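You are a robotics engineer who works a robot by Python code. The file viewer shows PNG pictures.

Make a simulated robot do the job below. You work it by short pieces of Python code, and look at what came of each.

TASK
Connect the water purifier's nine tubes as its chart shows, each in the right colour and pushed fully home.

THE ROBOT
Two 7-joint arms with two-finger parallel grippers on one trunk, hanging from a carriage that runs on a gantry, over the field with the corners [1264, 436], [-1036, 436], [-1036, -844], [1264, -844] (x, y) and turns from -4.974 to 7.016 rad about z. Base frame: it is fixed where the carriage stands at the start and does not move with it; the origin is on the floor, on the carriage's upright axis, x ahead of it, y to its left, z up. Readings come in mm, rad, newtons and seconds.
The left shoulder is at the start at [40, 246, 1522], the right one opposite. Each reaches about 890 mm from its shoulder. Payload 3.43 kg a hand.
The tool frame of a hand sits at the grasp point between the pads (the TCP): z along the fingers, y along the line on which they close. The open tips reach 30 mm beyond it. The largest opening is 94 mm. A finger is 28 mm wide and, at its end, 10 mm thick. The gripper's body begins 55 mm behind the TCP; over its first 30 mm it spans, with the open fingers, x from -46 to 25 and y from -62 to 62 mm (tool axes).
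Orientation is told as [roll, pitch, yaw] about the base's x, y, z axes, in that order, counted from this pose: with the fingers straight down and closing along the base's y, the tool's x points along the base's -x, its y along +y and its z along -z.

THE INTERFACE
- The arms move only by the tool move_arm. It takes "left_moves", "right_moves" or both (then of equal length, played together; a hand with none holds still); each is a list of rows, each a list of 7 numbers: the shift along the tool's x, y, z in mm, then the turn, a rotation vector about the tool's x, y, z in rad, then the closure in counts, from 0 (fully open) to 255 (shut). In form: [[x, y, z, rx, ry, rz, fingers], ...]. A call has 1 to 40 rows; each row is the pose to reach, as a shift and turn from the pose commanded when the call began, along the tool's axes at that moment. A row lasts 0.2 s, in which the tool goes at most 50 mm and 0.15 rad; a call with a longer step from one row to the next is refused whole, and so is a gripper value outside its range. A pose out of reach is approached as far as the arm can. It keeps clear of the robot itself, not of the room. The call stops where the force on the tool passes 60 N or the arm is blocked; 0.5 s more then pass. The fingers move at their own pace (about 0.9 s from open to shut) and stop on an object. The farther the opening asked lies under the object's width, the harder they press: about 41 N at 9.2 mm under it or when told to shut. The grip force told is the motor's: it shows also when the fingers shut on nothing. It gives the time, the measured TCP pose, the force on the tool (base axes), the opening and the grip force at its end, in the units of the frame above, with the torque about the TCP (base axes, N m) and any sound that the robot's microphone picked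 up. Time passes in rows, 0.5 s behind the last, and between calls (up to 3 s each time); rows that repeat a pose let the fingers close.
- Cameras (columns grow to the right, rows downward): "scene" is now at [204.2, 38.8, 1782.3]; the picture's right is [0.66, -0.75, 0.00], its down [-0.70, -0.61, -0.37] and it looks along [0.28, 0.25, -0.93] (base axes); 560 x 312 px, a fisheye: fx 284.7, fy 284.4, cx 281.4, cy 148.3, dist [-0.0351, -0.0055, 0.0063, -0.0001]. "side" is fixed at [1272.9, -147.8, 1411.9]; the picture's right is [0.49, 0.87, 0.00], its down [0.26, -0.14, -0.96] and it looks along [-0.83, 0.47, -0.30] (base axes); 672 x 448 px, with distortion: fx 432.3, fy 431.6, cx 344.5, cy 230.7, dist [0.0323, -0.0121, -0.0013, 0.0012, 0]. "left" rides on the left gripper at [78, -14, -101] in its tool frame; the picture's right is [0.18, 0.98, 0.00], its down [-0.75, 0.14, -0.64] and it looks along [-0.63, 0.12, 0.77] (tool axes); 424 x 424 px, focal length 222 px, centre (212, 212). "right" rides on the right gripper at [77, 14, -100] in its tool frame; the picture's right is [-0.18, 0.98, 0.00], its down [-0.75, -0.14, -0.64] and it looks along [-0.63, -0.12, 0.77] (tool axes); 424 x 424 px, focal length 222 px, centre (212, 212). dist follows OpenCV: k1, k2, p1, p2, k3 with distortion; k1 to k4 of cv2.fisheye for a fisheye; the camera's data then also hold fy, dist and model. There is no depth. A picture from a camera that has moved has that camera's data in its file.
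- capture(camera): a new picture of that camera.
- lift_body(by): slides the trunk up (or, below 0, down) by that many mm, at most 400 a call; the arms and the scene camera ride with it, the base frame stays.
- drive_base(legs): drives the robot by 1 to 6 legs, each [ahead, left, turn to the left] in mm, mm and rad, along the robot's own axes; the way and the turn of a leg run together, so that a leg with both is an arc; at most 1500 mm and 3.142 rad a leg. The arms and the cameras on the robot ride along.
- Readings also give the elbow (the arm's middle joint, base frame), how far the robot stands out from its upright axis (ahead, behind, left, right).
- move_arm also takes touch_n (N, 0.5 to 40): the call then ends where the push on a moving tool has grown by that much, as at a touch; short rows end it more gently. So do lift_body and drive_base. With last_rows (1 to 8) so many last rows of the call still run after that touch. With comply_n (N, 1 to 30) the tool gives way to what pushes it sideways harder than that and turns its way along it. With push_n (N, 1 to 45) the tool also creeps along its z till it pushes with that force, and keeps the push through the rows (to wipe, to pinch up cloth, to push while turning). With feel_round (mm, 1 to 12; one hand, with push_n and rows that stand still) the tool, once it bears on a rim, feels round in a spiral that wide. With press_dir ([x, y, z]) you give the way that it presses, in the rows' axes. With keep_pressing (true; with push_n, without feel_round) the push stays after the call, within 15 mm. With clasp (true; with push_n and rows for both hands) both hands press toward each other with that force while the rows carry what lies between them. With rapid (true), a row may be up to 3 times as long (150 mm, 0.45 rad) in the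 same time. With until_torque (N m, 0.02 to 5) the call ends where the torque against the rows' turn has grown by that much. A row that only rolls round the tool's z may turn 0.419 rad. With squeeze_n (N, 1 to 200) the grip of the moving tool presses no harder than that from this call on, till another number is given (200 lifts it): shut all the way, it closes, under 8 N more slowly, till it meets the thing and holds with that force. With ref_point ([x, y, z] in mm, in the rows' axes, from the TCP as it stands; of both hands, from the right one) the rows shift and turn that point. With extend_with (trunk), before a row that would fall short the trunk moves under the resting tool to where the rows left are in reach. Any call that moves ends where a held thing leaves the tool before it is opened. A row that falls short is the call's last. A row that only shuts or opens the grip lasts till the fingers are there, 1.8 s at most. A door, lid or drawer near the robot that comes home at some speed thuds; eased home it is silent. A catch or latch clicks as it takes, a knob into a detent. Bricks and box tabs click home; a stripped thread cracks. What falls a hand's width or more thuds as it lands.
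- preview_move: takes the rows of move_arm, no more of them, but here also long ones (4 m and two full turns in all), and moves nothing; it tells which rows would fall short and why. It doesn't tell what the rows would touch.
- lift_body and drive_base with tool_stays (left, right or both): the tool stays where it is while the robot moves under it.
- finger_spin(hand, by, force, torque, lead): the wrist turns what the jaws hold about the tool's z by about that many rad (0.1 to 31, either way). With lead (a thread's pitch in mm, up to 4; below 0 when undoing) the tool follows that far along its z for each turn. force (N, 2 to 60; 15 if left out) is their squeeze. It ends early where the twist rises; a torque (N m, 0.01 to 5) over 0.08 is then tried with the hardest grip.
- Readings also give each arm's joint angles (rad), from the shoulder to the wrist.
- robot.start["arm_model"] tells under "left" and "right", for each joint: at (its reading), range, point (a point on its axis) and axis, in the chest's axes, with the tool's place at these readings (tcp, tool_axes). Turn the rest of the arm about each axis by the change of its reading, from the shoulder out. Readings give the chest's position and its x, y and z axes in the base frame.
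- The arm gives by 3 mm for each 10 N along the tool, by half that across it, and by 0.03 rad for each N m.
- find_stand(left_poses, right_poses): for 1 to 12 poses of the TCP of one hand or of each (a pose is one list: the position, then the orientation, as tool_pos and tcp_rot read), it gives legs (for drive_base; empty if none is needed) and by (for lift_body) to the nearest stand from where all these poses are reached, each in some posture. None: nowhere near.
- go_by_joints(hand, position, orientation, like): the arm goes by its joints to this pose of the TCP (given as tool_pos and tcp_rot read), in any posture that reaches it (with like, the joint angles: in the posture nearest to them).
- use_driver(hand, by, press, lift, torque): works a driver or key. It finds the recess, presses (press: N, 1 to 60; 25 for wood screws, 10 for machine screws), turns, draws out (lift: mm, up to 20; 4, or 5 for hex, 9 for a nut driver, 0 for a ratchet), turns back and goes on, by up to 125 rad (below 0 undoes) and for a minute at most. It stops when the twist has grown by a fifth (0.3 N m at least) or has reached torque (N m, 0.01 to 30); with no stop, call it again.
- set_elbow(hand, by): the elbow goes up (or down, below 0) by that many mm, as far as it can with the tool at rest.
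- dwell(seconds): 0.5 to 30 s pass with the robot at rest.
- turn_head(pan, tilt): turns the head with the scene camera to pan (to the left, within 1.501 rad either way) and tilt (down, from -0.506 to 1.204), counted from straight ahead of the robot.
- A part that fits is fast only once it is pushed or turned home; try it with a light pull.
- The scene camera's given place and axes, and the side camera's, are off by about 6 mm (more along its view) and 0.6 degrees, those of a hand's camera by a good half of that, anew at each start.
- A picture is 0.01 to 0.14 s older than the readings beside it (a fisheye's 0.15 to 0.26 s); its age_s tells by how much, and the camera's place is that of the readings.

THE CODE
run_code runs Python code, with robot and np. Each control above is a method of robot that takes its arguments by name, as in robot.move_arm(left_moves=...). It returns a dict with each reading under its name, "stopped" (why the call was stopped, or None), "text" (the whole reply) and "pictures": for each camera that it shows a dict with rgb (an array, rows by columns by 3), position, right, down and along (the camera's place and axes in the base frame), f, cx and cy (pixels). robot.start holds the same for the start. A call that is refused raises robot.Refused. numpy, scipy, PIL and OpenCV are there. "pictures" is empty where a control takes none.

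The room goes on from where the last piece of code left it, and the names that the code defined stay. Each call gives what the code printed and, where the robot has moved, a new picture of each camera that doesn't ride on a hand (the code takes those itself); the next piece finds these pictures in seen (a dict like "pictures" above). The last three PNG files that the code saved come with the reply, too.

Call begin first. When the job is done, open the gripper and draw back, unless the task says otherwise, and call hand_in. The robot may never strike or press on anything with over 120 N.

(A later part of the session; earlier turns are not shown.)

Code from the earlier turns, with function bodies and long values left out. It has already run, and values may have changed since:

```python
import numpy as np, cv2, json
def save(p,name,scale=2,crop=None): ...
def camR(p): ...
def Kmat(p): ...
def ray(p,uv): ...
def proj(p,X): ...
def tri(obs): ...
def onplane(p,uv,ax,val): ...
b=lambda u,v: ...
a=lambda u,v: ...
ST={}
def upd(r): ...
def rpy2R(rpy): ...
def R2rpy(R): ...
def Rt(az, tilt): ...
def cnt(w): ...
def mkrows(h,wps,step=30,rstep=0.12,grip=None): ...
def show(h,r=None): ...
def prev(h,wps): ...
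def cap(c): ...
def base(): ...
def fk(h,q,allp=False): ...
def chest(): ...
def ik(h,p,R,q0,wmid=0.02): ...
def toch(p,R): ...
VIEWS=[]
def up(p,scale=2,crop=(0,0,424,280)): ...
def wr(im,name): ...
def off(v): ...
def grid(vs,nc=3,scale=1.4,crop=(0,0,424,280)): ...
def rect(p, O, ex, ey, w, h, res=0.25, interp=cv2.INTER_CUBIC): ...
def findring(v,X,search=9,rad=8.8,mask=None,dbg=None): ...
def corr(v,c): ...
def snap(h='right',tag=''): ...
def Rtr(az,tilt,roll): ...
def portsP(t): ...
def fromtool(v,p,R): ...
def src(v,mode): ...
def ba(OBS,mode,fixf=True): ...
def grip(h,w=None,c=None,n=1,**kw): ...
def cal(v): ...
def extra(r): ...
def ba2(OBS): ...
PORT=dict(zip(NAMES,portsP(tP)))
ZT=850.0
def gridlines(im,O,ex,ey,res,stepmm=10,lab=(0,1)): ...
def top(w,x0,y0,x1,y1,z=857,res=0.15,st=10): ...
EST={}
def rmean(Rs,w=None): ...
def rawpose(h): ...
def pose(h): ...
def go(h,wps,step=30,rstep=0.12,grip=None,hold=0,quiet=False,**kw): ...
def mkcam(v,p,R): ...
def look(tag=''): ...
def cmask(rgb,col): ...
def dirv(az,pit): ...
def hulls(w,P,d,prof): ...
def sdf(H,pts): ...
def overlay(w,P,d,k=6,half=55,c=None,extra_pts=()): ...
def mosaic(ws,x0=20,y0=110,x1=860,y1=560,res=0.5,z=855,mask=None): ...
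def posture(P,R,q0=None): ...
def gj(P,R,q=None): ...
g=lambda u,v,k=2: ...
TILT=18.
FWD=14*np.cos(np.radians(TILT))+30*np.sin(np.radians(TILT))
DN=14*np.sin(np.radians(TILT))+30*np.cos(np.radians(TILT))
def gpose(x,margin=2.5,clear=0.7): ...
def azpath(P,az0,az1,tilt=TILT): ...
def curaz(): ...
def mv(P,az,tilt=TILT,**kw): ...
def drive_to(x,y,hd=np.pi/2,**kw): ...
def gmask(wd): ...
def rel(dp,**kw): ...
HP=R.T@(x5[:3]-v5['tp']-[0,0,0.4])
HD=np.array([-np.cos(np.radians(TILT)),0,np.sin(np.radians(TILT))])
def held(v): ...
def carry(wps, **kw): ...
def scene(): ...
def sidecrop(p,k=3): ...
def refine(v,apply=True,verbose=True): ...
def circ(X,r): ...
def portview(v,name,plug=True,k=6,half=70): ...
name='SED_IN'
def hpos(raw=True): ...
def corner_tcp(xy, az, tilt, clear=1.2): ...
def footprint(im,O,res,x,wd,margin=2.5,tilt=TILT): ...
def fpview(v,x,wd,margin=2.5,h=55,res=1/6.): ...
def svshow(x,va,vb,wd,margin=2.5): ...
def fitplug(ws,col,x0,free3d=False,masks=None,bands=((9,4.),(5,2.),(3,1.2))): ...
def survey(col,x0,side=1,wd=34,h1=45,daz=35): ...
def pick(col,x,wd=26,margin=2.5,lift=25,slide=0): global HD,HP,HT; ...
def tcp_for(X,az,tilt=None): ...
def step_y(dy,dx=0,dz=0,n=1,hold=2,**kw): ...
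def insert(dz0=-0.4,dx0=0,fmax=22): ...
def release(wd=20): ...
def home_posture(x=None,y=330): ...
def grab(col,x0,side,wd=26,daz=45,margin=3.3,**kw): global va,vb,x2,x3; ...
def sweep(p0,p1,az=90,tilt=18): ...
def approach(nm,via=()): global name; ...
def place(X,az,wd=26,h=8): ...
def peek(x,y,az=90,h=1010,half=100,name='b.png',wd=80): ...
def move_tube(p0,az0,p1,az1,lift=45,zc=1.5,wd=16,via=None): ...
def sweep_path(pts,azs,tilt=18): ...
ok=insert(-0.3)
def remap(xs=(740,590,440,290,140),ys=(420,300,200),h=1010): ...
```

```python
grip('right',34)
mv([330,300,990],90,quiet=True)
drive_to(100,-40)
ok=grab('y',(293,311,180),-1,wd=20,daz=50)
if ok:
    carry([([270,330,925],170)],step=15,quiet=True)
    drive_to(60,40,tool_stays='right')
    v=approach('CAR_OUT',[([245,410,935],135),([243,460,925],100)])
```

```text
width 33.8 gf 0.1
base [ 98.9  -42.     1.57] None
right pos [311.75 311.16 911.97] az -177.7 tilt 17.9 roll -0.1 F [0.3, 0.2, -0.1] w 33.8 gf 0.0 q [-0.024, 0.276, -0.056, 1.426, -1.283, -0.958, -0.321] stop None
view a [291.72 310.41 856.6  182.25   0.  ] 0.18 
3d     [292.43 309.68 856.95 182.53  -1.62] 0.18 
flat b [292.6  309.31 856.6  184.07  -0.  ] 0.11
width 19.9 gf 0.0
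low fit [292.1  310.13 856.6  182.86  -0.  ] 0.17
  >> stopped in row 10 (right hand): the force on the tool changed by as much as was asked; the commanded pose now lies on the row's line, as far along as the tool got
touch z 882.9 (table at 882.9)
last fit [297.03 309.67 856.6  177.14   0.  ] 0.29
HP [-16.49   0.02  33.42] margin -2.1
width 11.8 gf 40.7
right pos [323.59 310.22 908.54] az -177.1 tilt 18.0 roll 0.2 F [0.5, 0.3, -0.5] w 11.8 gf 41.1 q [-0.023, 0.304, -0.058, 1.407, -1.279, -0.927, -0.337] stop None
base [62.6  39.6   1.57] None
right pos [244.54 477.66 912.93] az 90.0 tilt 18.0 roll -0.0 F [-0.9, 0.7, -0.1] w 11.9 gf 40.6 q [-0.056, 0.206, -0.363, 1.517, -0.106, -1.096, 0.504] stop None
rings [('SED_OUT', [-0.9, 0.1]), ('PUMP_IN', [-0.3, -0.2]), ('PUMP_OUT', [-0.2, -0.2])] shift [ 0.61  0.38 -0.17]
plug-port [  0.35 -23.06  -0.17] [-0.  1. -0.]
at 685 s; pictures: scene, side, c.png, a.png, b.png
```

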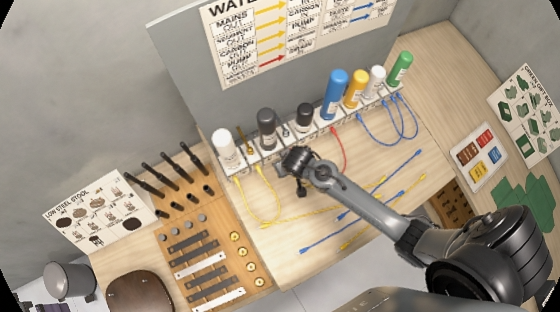

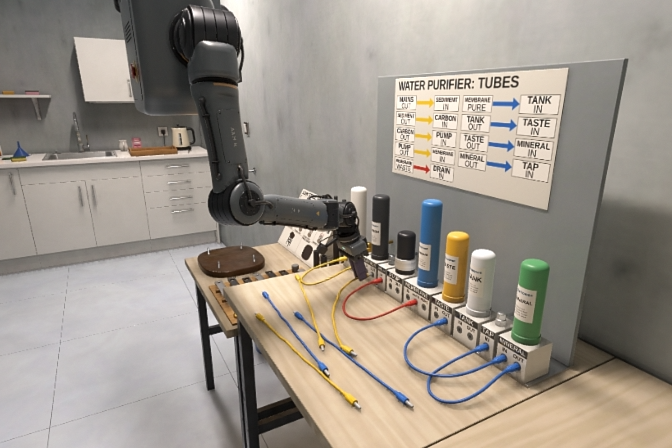

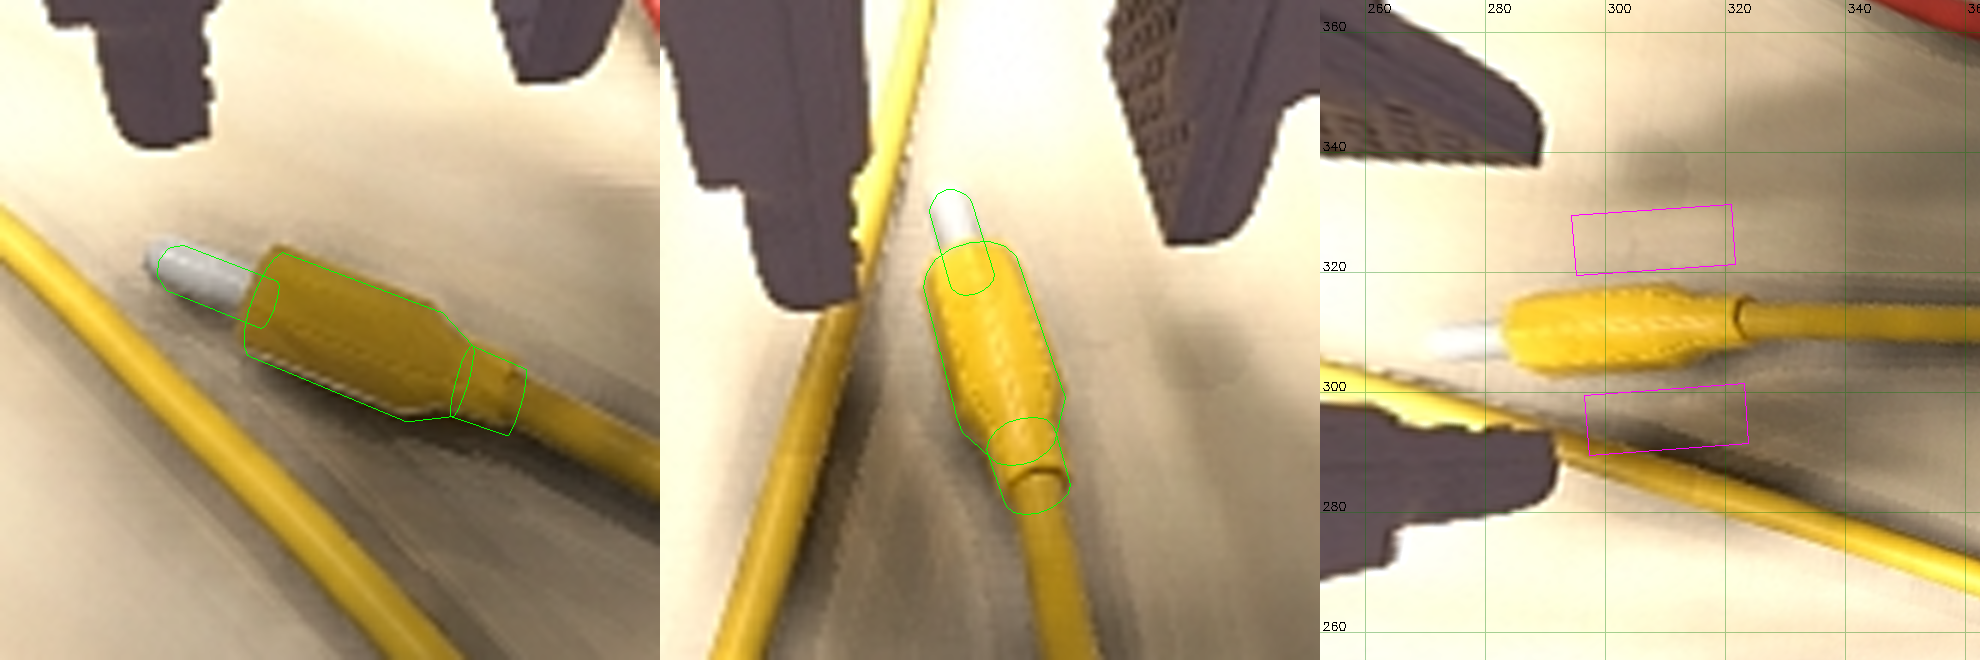

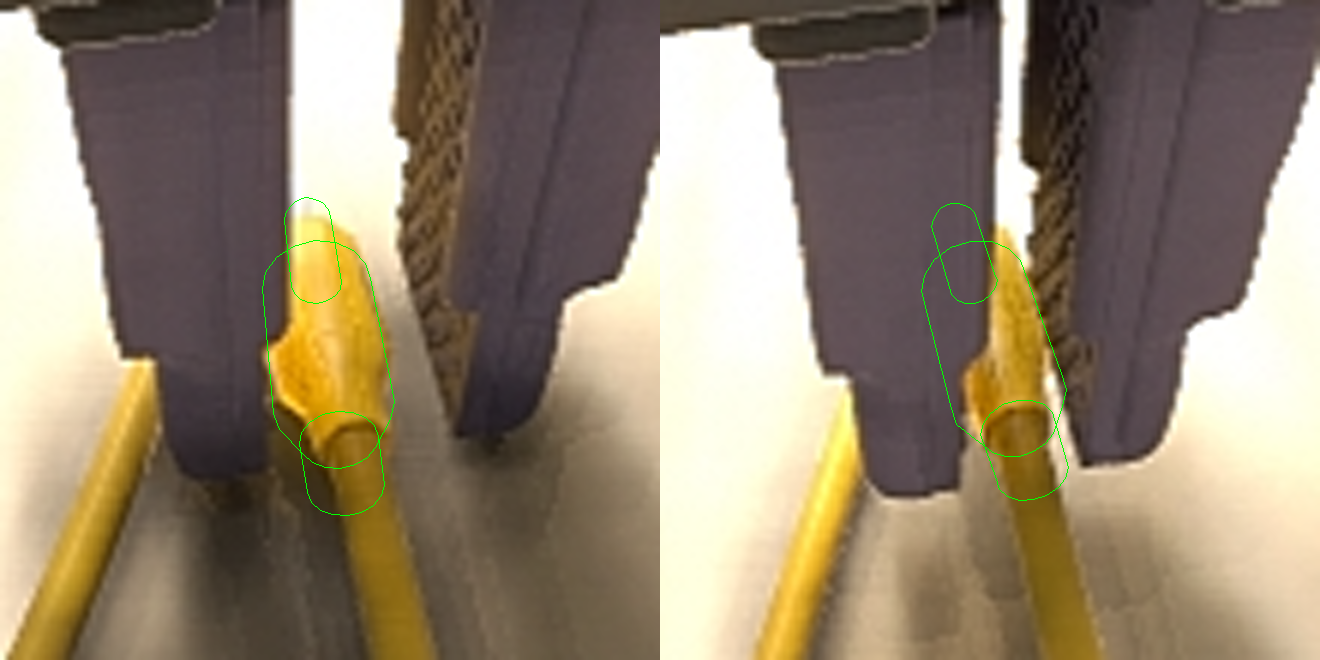

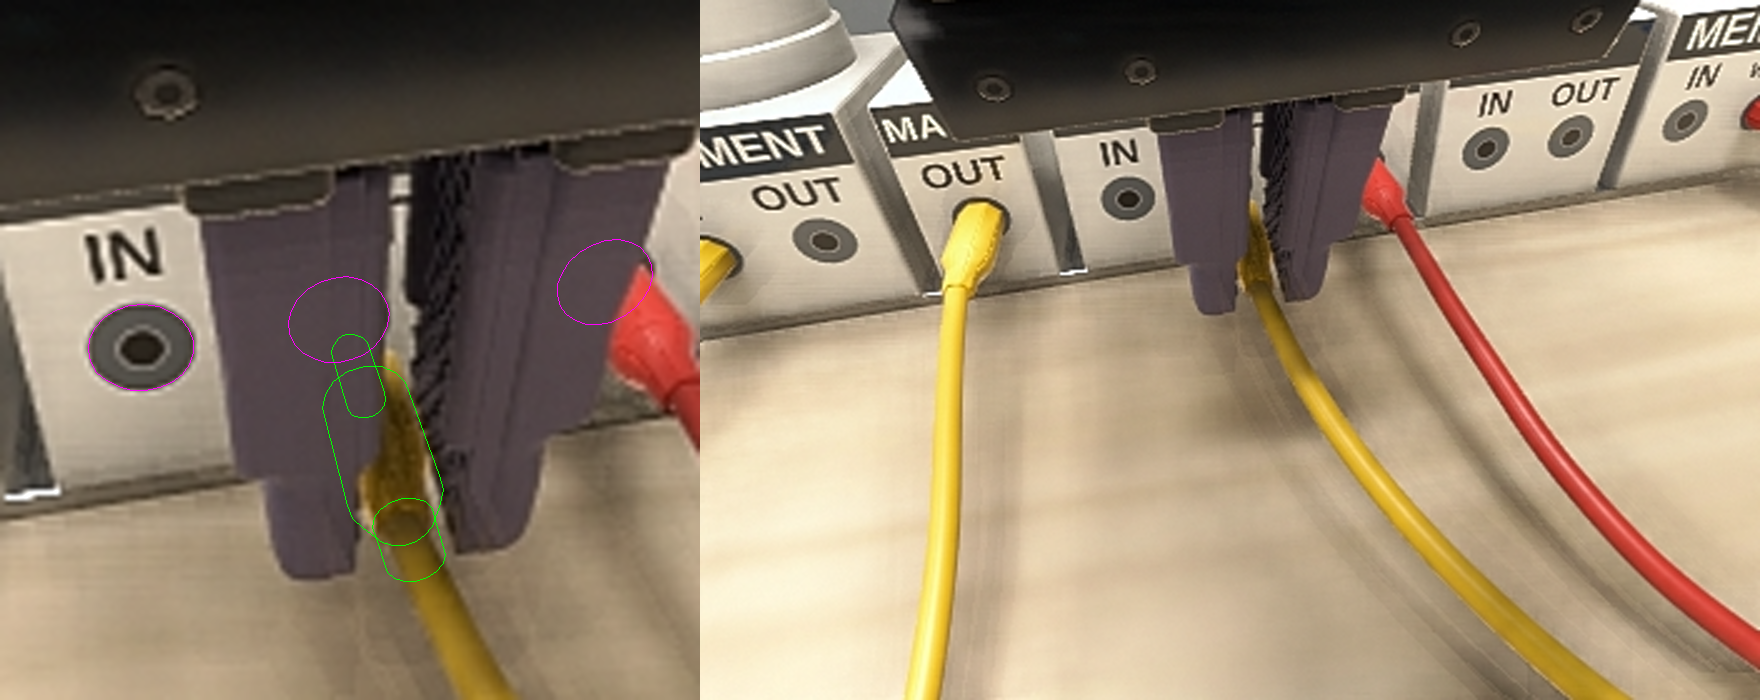

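```python
def cmask(rgb,col):
    a=rgb.astype(np.float32);R,G,B=a[...,0],a[...,1],a[...,2]
    if col=='y': return np.clip(((G-B)/(G+B+20)-0.135)/0.17,0,1)
    if col=='b': return np.clip(((B-R)/(B+R+20)+0.03)/0.33,0,1)
    if col=='r': return np.clip(((R-G)/(R+G+20)-0.12)/0.3,0,1)
vv=[w for w in VIEWS[-6:]];print([(w['id'],w['tp'].round(1).tolist()) for w in vv])
v5=vv[-3];print(fitplug([v5],'y',np.array([292.1,310.1,856.6,182.9,0]),False,[gmask(20)],((4,2.),(3,1.2))))
HP=HP+5.2*HD
go('right',tcp_for(PORT[name]+[0,-23,0],90),step=5)
v,n=refine(look())
P,d=held(v)
im=overlay(v,P,d,10,40,extra_pts=[circ(P-34*d,4.0)])
wr(im,'a.png')
import inspect
def pick(col,x,wd=26,margin=3.3,lift=25):
    global HP,HD,HT
    x=np.array(x,float)
    if abs(ST['right_width']-wd)>1.5: grip('right',wd)
    P,R=gpose(x,margin);go('right',[(P+[0,0,22],R),(P+[0,0,12],R)],step=12,quiet=True)
    v=look()
    xx,e=fitplug([v],col,x,False,[gmask(wd)],((4,2.),(3,1.2)));print('low fit',xx,'%.2f'%e)
    if np.linalg.norm(xx[:2]-x[:2])<2.5 and abs(xx[3]-x[3])<4: x=xx
    P,R=gpose(x,margin)
    go('right',[(P+[0,0,9],R),(P+[0,0,-3],R)],step=1.5,touch_n=2.5,quiet=True)
    v5=look();print('touch z %.1f (table at %.1f)'%(v5['tp'][2],ZT+DN))
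    if ST['stopped'] is None or abs(v5['tp'][2]-(ZT+DN))>1.8:
        print('!! not at table');wr(overlay(v5,x[:3],dirv(*x[3:])),'a.png');return False
    v5=mkcam(v5,np.r_[v5['tp'][:2],ZT+DN],v5['tR']);EST['right']=(v5['tp'],v5['tR'])
    xx,e=fitplug([v5],col,x,False,[gmask(wd)],((4,2.),(3,1.2)));print('last fit',xx,'%.2f'%e)
    if np.linalg.norm(xx[:2]-x[:2])<2.5 and e<0.25: x=xx
    else: print('!! last fit not used')
    im0=overlay(v5,x[:3],dirv(*x[3:]))
    d=dirv(x[3],0);m=(x[:3]-v5['tp'])@d-FWD;sh=np.array([0,0,.4])
    if abs(m-margin)>0.8: sh+=d*(m-margin)
    rel(sh,quiet=True,step=2)
    HP=v5['tR'].T@(x[:3]-v5['tp']-sh);print('HP',HP,'margin %.1f'%m);HP[1]=0
    HT=TILT-x[4];t=np.radians(HT);HD=np.array([-np.cos(t),0,np.sin(t)])
    grip('right',c=255)
    rel([0,0,lift],step=10)
    v=look();wr(np.hstack([im0,overlay(v,*held(v))]),'a.png')
    return 10<ST['right_width']<14.5
```

```text
[(161, [304.7, 315.2, 928.1]), (162, [311.8, 311.9, 912.2]), (163, [318.0, 311.9, 893.4]), (164, [317.6, 311.4, 882.9]), (165, [323.9, 310.6, 908.2]), (166, [244.4, 477.4, 913.0])]
(array([293.33, 309.6 , 856.6 , 179.09,   0.  ]), 0.3056974874857919)
right pos [244.7  472.66 912.73] az 90.0 tilt 18.0 roll -0.0 F [0.4, -0.1, -0.2] w 11.9 gf 41.3 q [-0.07, 0.211, -0.367, 1.534, -0.101, -1.1, 0.506] stop None
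rings [('SED_OUT', [0.5, -0.3]), ('PUMP_IN', [0.0, -0.6]), ('PUMP_OUT', [0.0, -0.7])] shift [-0.19 -0.26  0.63]
at 685 s; pictures: scene, side, a.png
```

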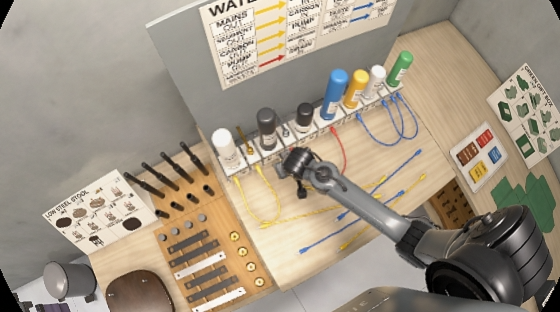

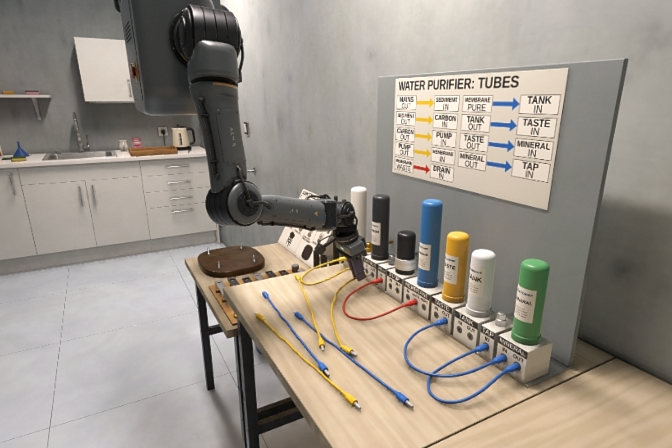

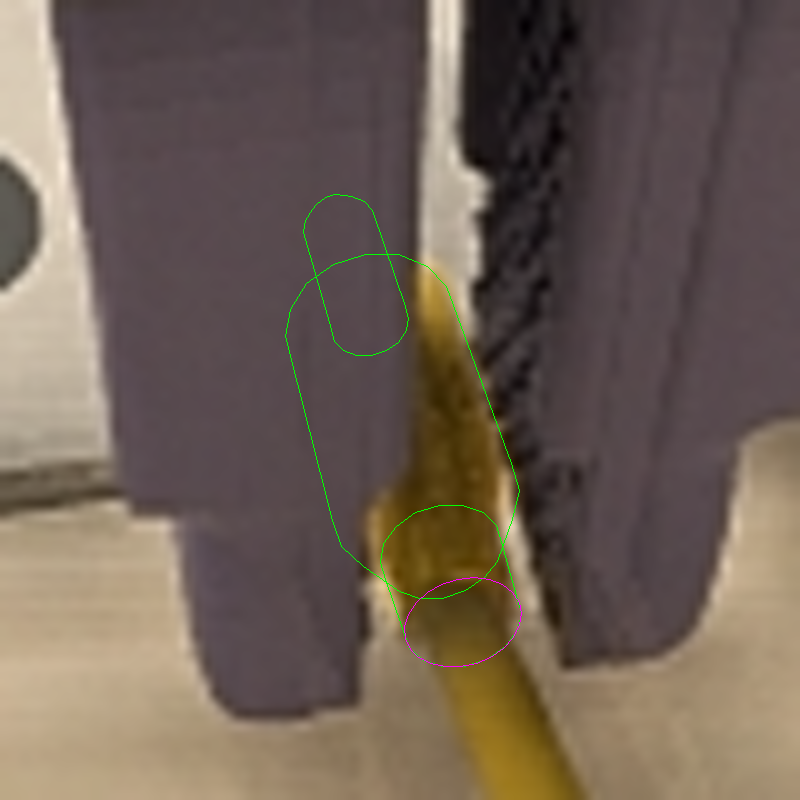

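```python
ok=insert(-0.3)
if ok:
    release()
    mv([400,400,990],90,quiet=True)
    drive_to(220,-30)
    v=peek(510,310,90)
else:
    v=look();wr(portview(v,name),'a.png')
```

```text
rel [ -1.6 -17.3  -1.2] F [-0.2, -0.6, 0.0] Tx -0.01 w 11.9
  rel [  0.6 -16.3  -0.9] F [1.2, -1.3, -0.2] Tx -0.04 w 11.9
  rel [ -0.3 -13.9  -0.7] F [2.8, -1.3, -1.9] Tx -0.12 w 11.8
  rel [  0.6 -11.5  -0.9] F [1.1, -3.9, -1.7] Tx -0.1 w 11.8
  rel [ 0.7 -9.2 -0.9] F [0.8, -3.1, -1.9] Tx -0.14 w 11.8
  rel [-0.  -6.8 -0.6] F [0.5, -5.1, -0.5] Tx -0.14 w 11.8
  rel [ 1.3 -6.5 -0.9] F [1.7, -7.6, 1.5] Tx -0.11 w 11.8
  rel [-0.9 -5.9 -0.8] F [1.0, -10.8, 2.2] Tx -0.12 w 11.8
  rel [ 0.1 -3.5 -1.7] F [1.8, -10.0, 1.6] Tx -0.18 w 11.8
  rel [-0.3 -0.4  0. ] F [2.4, -10.7, 1.9] Tx -0.19 w 11.8 heard: snap
  rel [-0.4 -0.4  0.1] F [1.4, -14.1, 4.8] Tx -0.21 w 11.8
  rel [-0.1 -0.4 -0. ] F [0.9, -4.4, 1.1] Tx -0.17 w 11.8
  rel [-0.1 -0.5 -0.1] F [-2.1, 1.4, -0.9] Tx -0.07 w 11.8
  rel [ 0.7 -1.  -1.5] F [-1.0, 7.7, -4.1] Tx -0.04 w 11.8
  rel [ 0.7 -0.9 -1.4] F [-1.2, 1.4, -0.8] Tx 0.04 w 11.8
SNAP; depth -0.4; pull 7.7 N moved -0.6
width 20.0 gf 0.0
base [211.3  -26.3    1.57] None
width 79.6 gf 0.1
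at 706 s; pictures: scene, side, b.png
```

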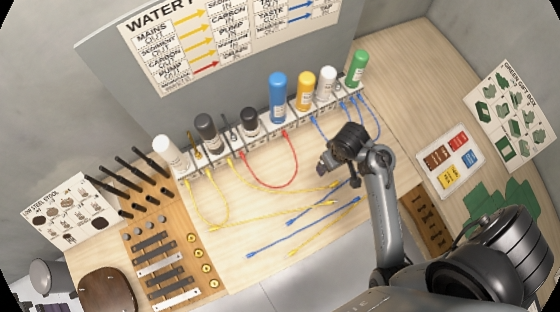

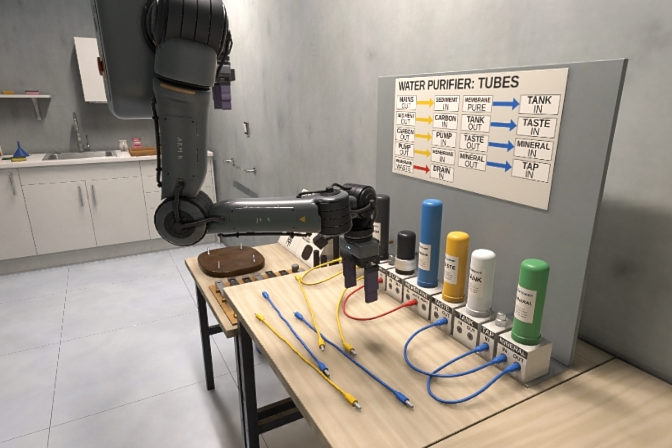

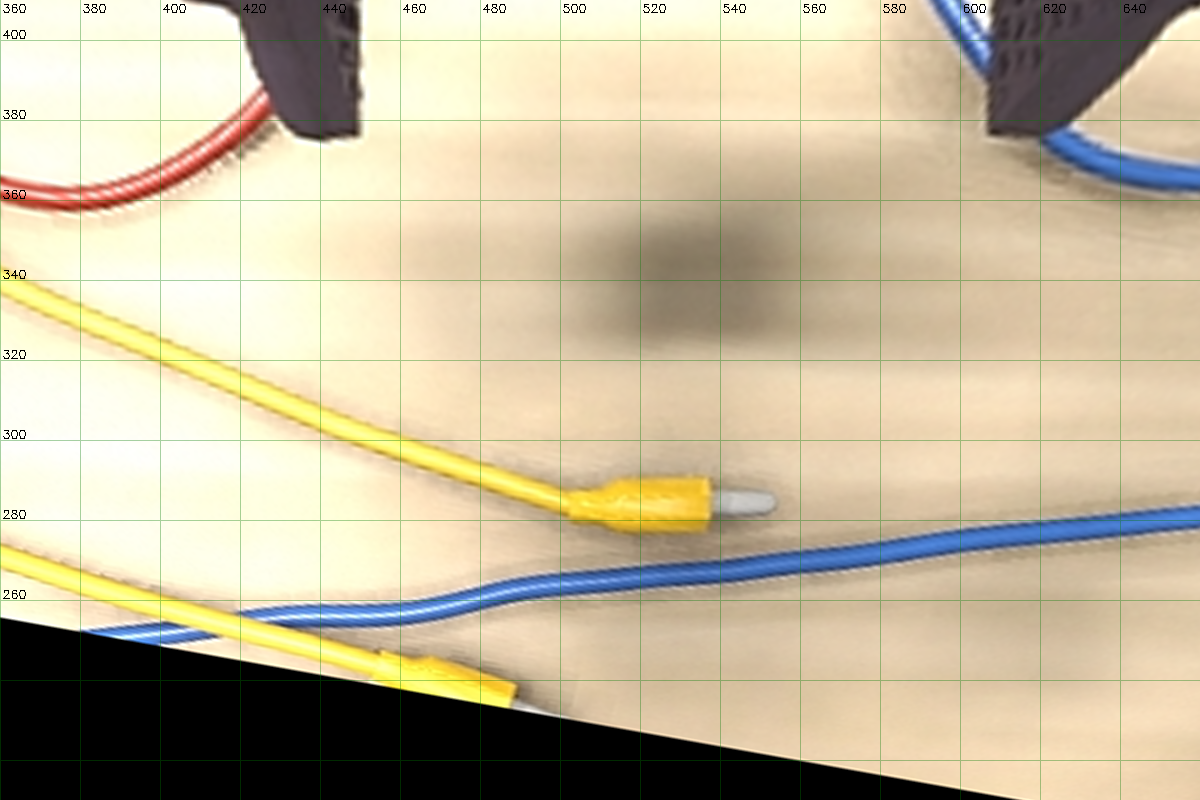

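```python
sweep((580,288),(580,252))
x3,x2,va,vb=survey('y',(536,284,1),1,daz=50)
svshow(x2,va,vb,22,3.3)
```

```text
width 2.4 gf 0.0
right pos [580.23 255.61 884.02] az 89.9 tilt 18.2 roll 0.1 F [0.6, 0.1, 0.0] w 2.4 gf 0.0 q [-0.492, 0.124, 0.288, 1.684, -0.454, -0.857, 0.239] stop None
width 33.4 gf 0.0
right pos [518.   283.63 910.97] az 0.4 tilt 18.0 roll -0.1 F [-1.0, 0.1, 0.0] w 33.4 gf 0.1 q [-0.19, 0.099, -0.325, 1.566, 1.183, -1.288, 0.745] stop None
view a [537.22 283.38 856.6    0.38  -0.  ] 0.17 
3d     [536.52 283.13 857.51   0.16   1.56] 0.19 
flat b [536.8  283.12 856.6    0.25  -0.  ] 0.21
at 719 s; pictures: scene, side, a.png
```

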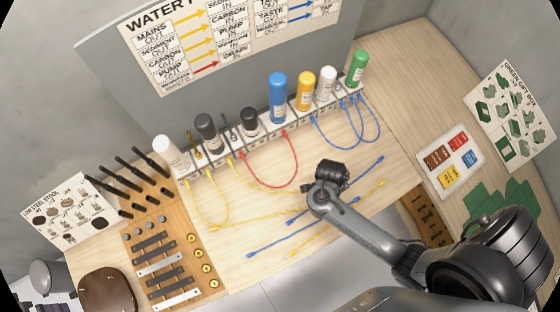

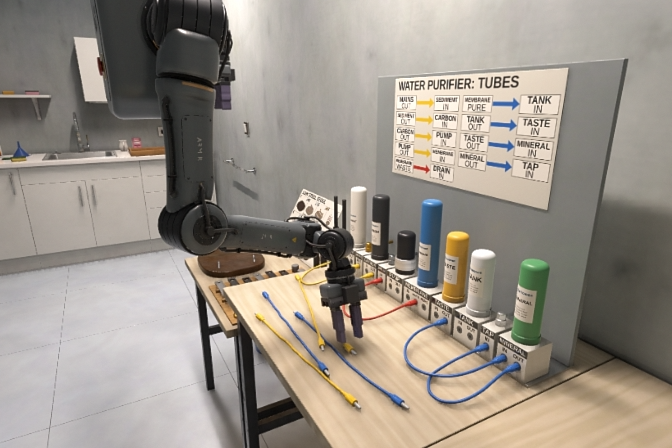

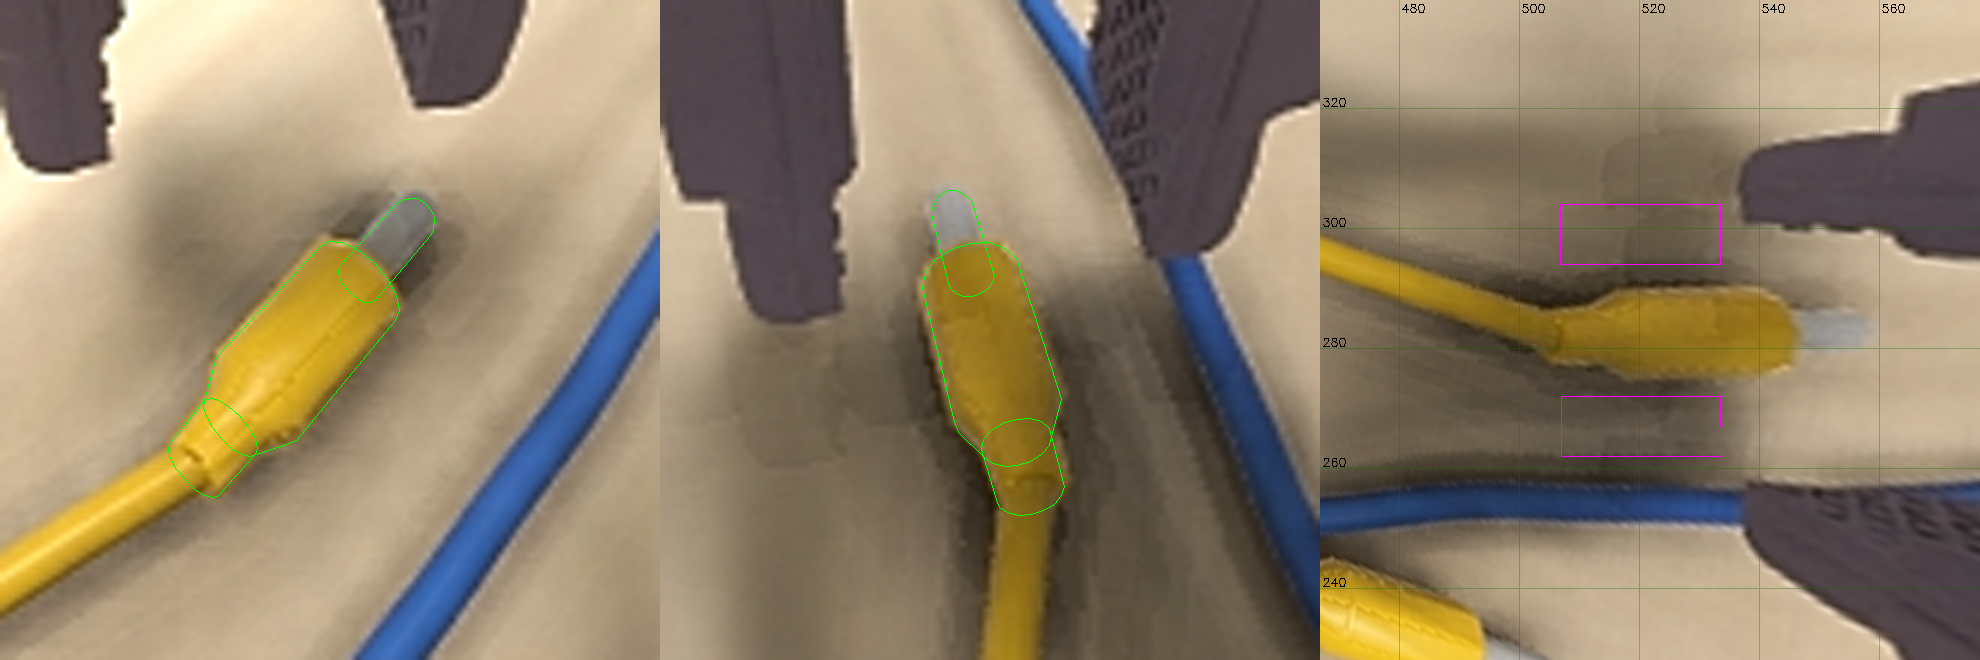

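```python
ok=pick('y',x2,22)
if ok:
    carry([([515,300,945],5)],step=15,quiet=True)
    drive_to(130,40,tool_stays='right')
    v=approach('PUMP_IN',[([460,390,950],35),([370,455,935],80)])
```

```text
width 22.4 gf 0.1
low fit [536.53 283.16 856.6   -0.87  -0.  ] 0.22
  >> stopped in row 10 (right hand): the force on the tool changed by as much as was asked; the commanded pose now lies on the row's line, as far along as the tool got
touch z 882.7 (table at 882.9)
last fit [537.2  282.38 856.6   -0.88  -0.  ] 0.23
HP [-16.62  -0.48  33.51] margin 3.7
width 12.7 gf 41.0
right pos [511.1  283.15 908.  ] az -1.1 tilt 18.2 roll 0.1 F [0.9, -1.0, 0.0] w 12.7 gf 41.5 q [-0.182, 0.079, -0.33, 1.548, 1.21, -1.269, 0.749] stop None
base [131.9   43.8    1.57] None
right pos [340.88 477.54 913.12] az 90.1 tilt 18.0 roll -0.0 F [0.3, -0.5, -0.8] w 12.6 gf 40.9 q [-0.129, 0.028, -0.138, 1.538, 0.073, -1.094, 0.066] stop None
rings [('CAR_IN', [-1.1, -0.4]), ('MEM_IN', [-0.2, -0.6]), ('MEM_PURE', [-0.1, -0.7])] shift [0.66 0.54 0.18]
plug-port [  1.18 -22.21   0.57] [-0.  1. -0.]
at 737 s; pictures: scene, side, a.png, b.png
```

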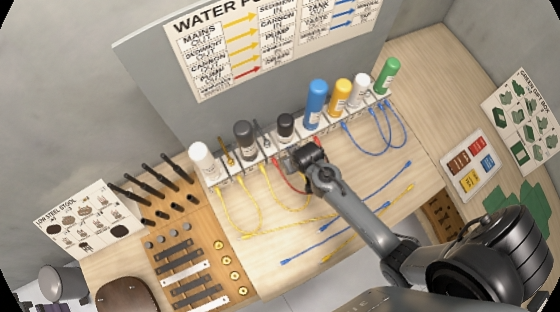

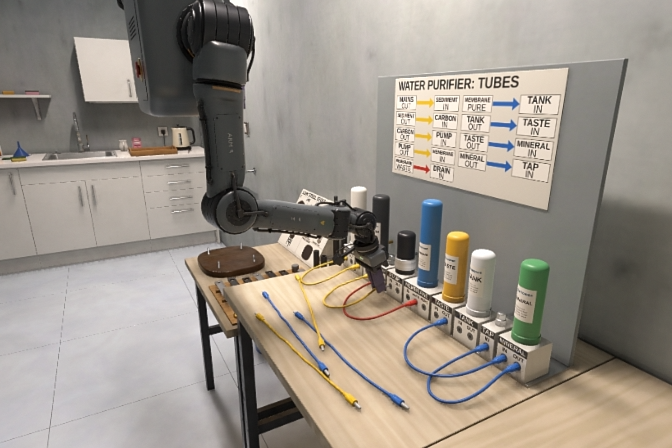

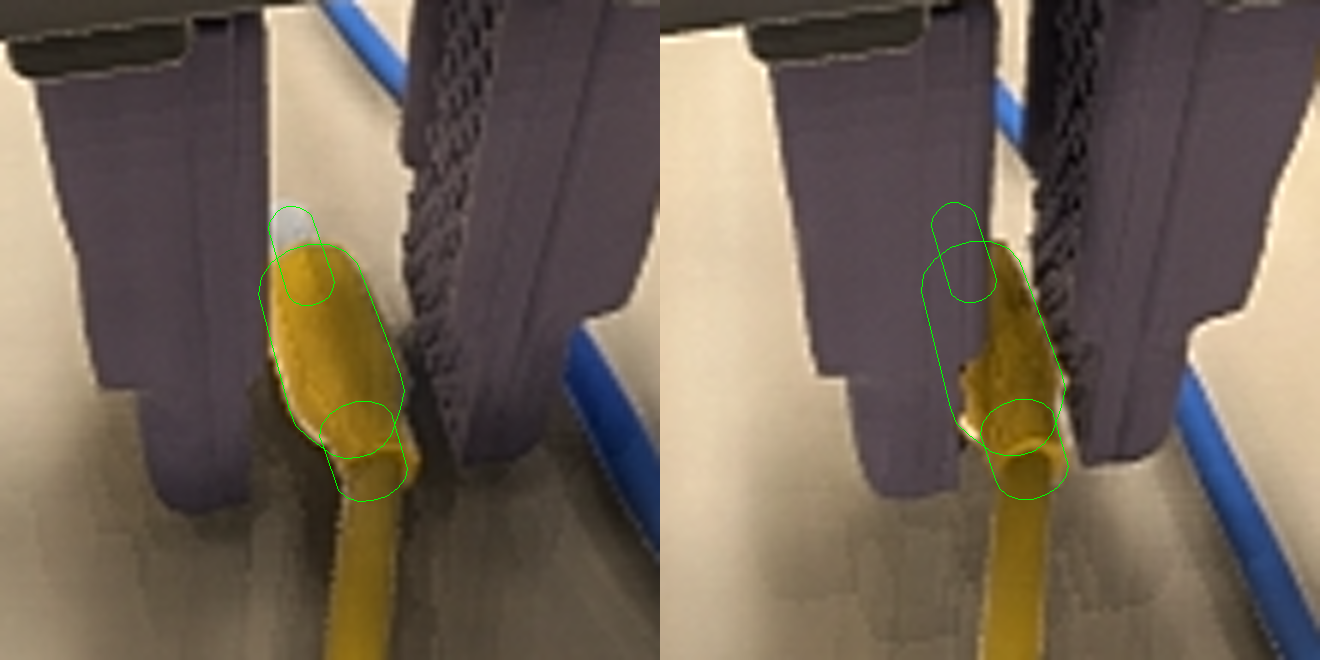

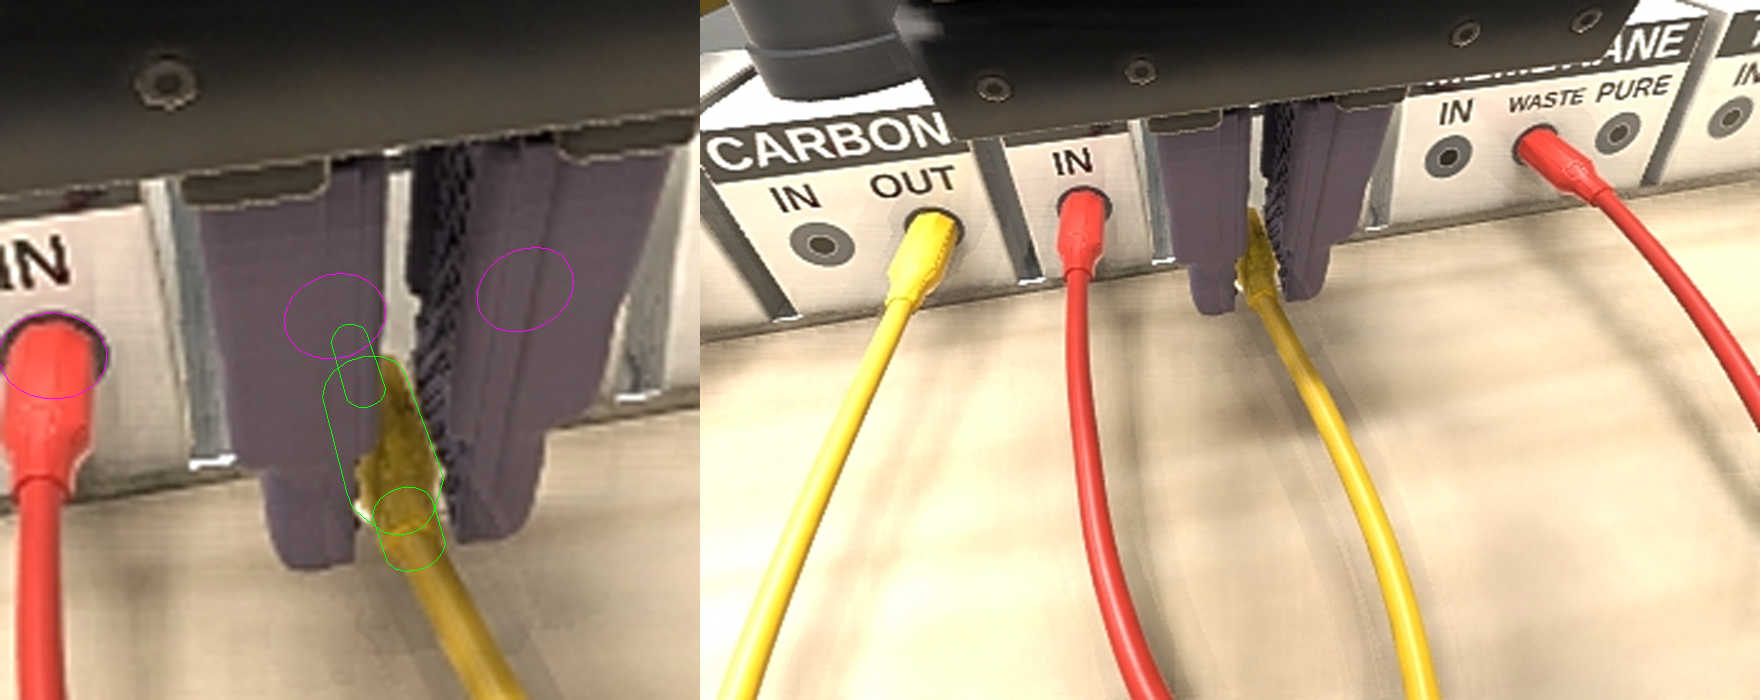

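```python
ok=insert(-0.3)
if ok:
    release()
    mv([250,400,990],90,quiet=True)
    drive_to(-40,-30)
    v=peek(180,345,90)
```

```text
rel [ -0.3 -18.3   0.6] F [0.3, -0.7, -0.3] Tx -0.01 w 12.6
  rel [ -0.  -15.6   0.1] F [1.3, -0.6, 0.0] Tx -0.04 w 12.6
  rel [  0.4 -13.6  -0.7] F [1.6, -1.7, -2.7] Tx -0.12 w 12.6
  rel [ -0.2 -11.3  -1.4] F [1.6, -2.8, -0.1] Tx -0.1 w 12.6
  rel [ 0.8 -7.7 -1.2] F [2.7, -3.7, 0.1] Tx -0.06 w 12.6
  rel [ 0.6 -5.  -0.1] F [2.6, -3.4, 0.7] Tx -0.05 w 12.6
  rel [ 0.7 -4.2 -1.5] F [2.0, -6.6, 3.5] Tx -0.05 w 12.6
  rel [ 0.4 -3.3 -1.3] F [1.5, -9.0, 3.9] Tx -0.11 w 12.6
  rel [ 0.4 -2.8 -1.3] F [2.4, -11.2, 5.4] Tx -0.11 w 12.6
  rel [-0.7  0.  -1.4] F [1.4, -9.0, 3.7] Tx -0.11 w 12.6 heard: snap
  rel [ 0.6 -0.8 -1.5] F [0.0, -12.5, 4.8] Tx -0.07 w 12.6
  rel [ 0.5 -0.8 -1.5] F [0.5, -15.1, 7.1] Tx -0.11 w 12.6
  rel [ 0.5 -0.8 -1.5] F [1.3, -4.3, -0.6] Tx -0.11 w 12.6
  rel [ 0.5 -0.8 -1.6] F [-1.4, 0.5, -1.8] Tx -0.06 w 12.6
  rel [ 0.5 -0.9 -1.6] F [-1.6, 7.2, -2.3] Tx 0.04 w 12.6
  rel [ 0.5 -0.9 -1.5] F [-0.7, 2.6, -1.4] Tx 0.07 w 12.6
SNAP; depth -0.8; pull 7.2 N moved -0.1
width 19.2 gf 0.0
base [-39.4  -30.8    1.57] None
width 79.9 gf 0.0
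at 759 s; pictures: scene, side, b.png
```

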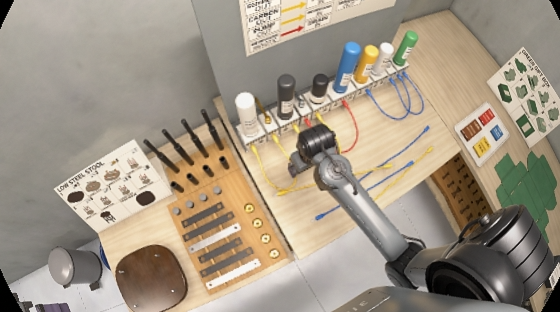

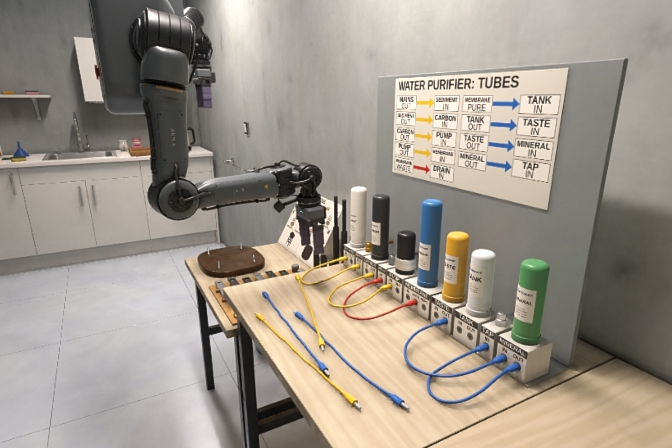

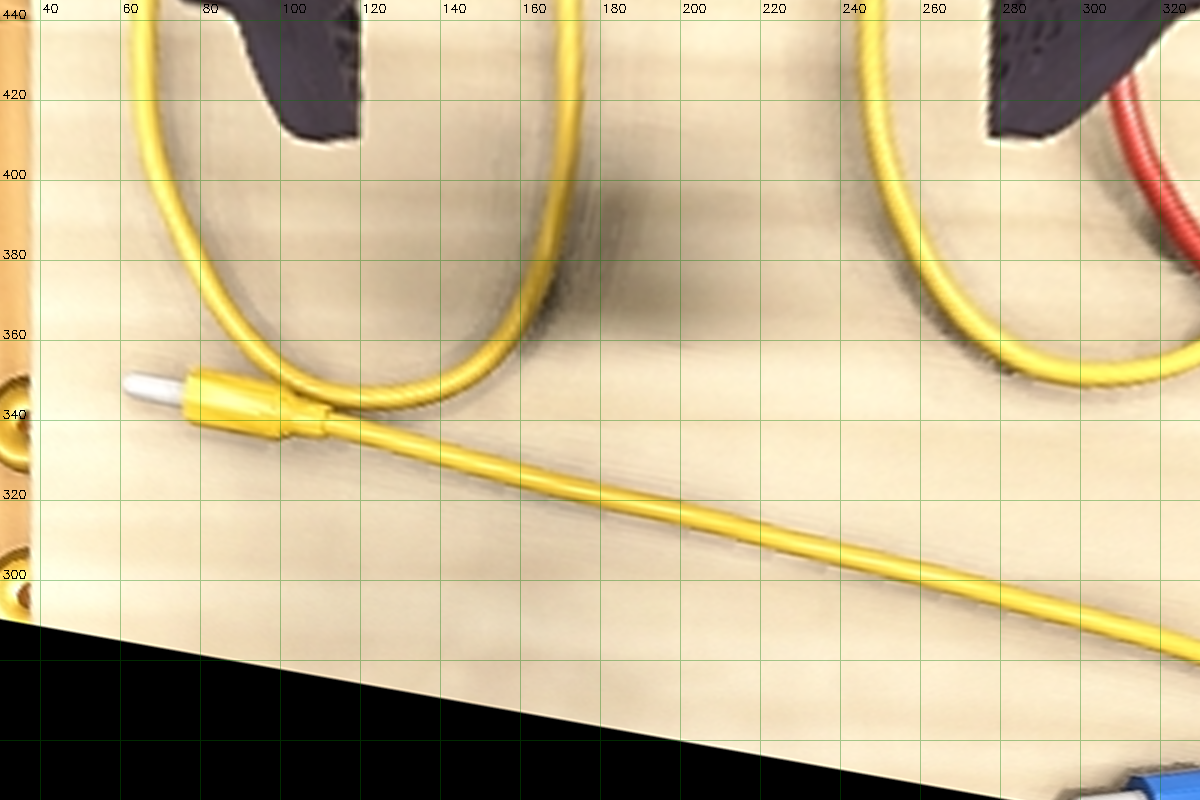

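```python
sweep((181,332),(185,278))
v=peek(140,300,90)
```

```text
width 2.2 gf 0.1
right pos [184.58 281.81 883.11] az 89.9 tilt 18.0 roll 0.2 F [0.9, 0.3, -0.2] w 2.2 gf 0.0 q [-0.456, -0.038, -0.042, 1.707, 0.093, -0.934, -0.07] stop None
width 80.2 gf 0.1
at 770 s; pictures: scene, side, b.png
```

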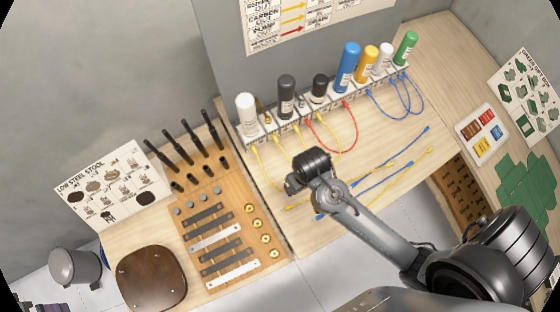

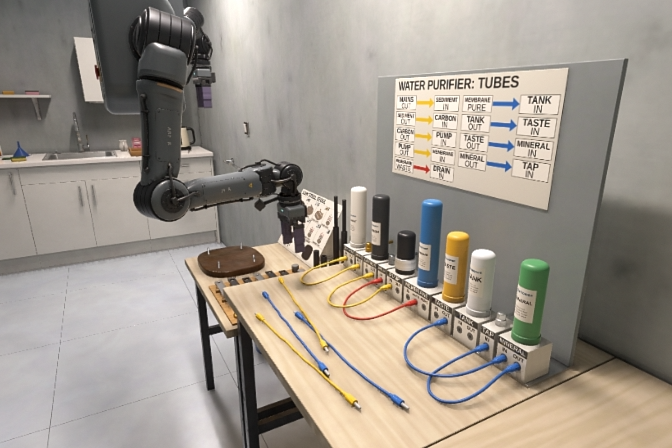

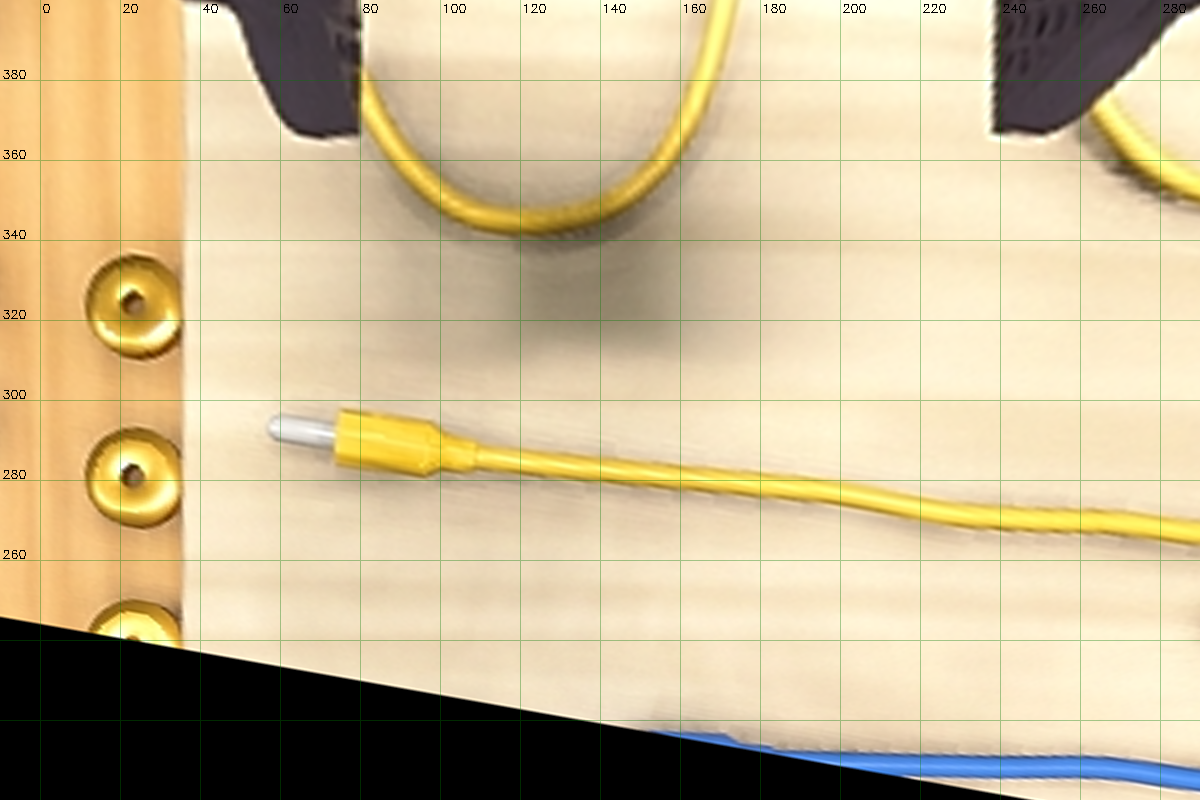

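```python
ok=grab('y',(74,291,172),-1,daz=50)
if ok:
    carry([([80,330,960],160)],step=18,quiet=True)
    drive_to(-60,30,tool_stays='right')
    carry([([95,420,1020],140),([105,450,1030],125)],step=18)
    wr(sidecrop(cap('side')),'b.png')
```

```text
width 33.9 gf 0.2
right pos [ 95.88 287.42 911.77] az 169.9 tilt 18.1 roll -0.1 F [0.2, 0.1, 0.9] w 33.9 gf 0.1 q [-0.258, -0.042, 0.061, 1.627, -0.901, -1.196, -0.597] stop None
view a [ 75.9  291.19 856.6  169.81  -0.  ] 0.15 
3d     [ 76.6  289.29 859.52 171.8    3.08] 0.14 
flat b [ 74.44 290.09 856.6  171.59  -0.  ] 0.19
!! plug not flat
at 775 s; pictures: scene, side, a.png, c.png
```

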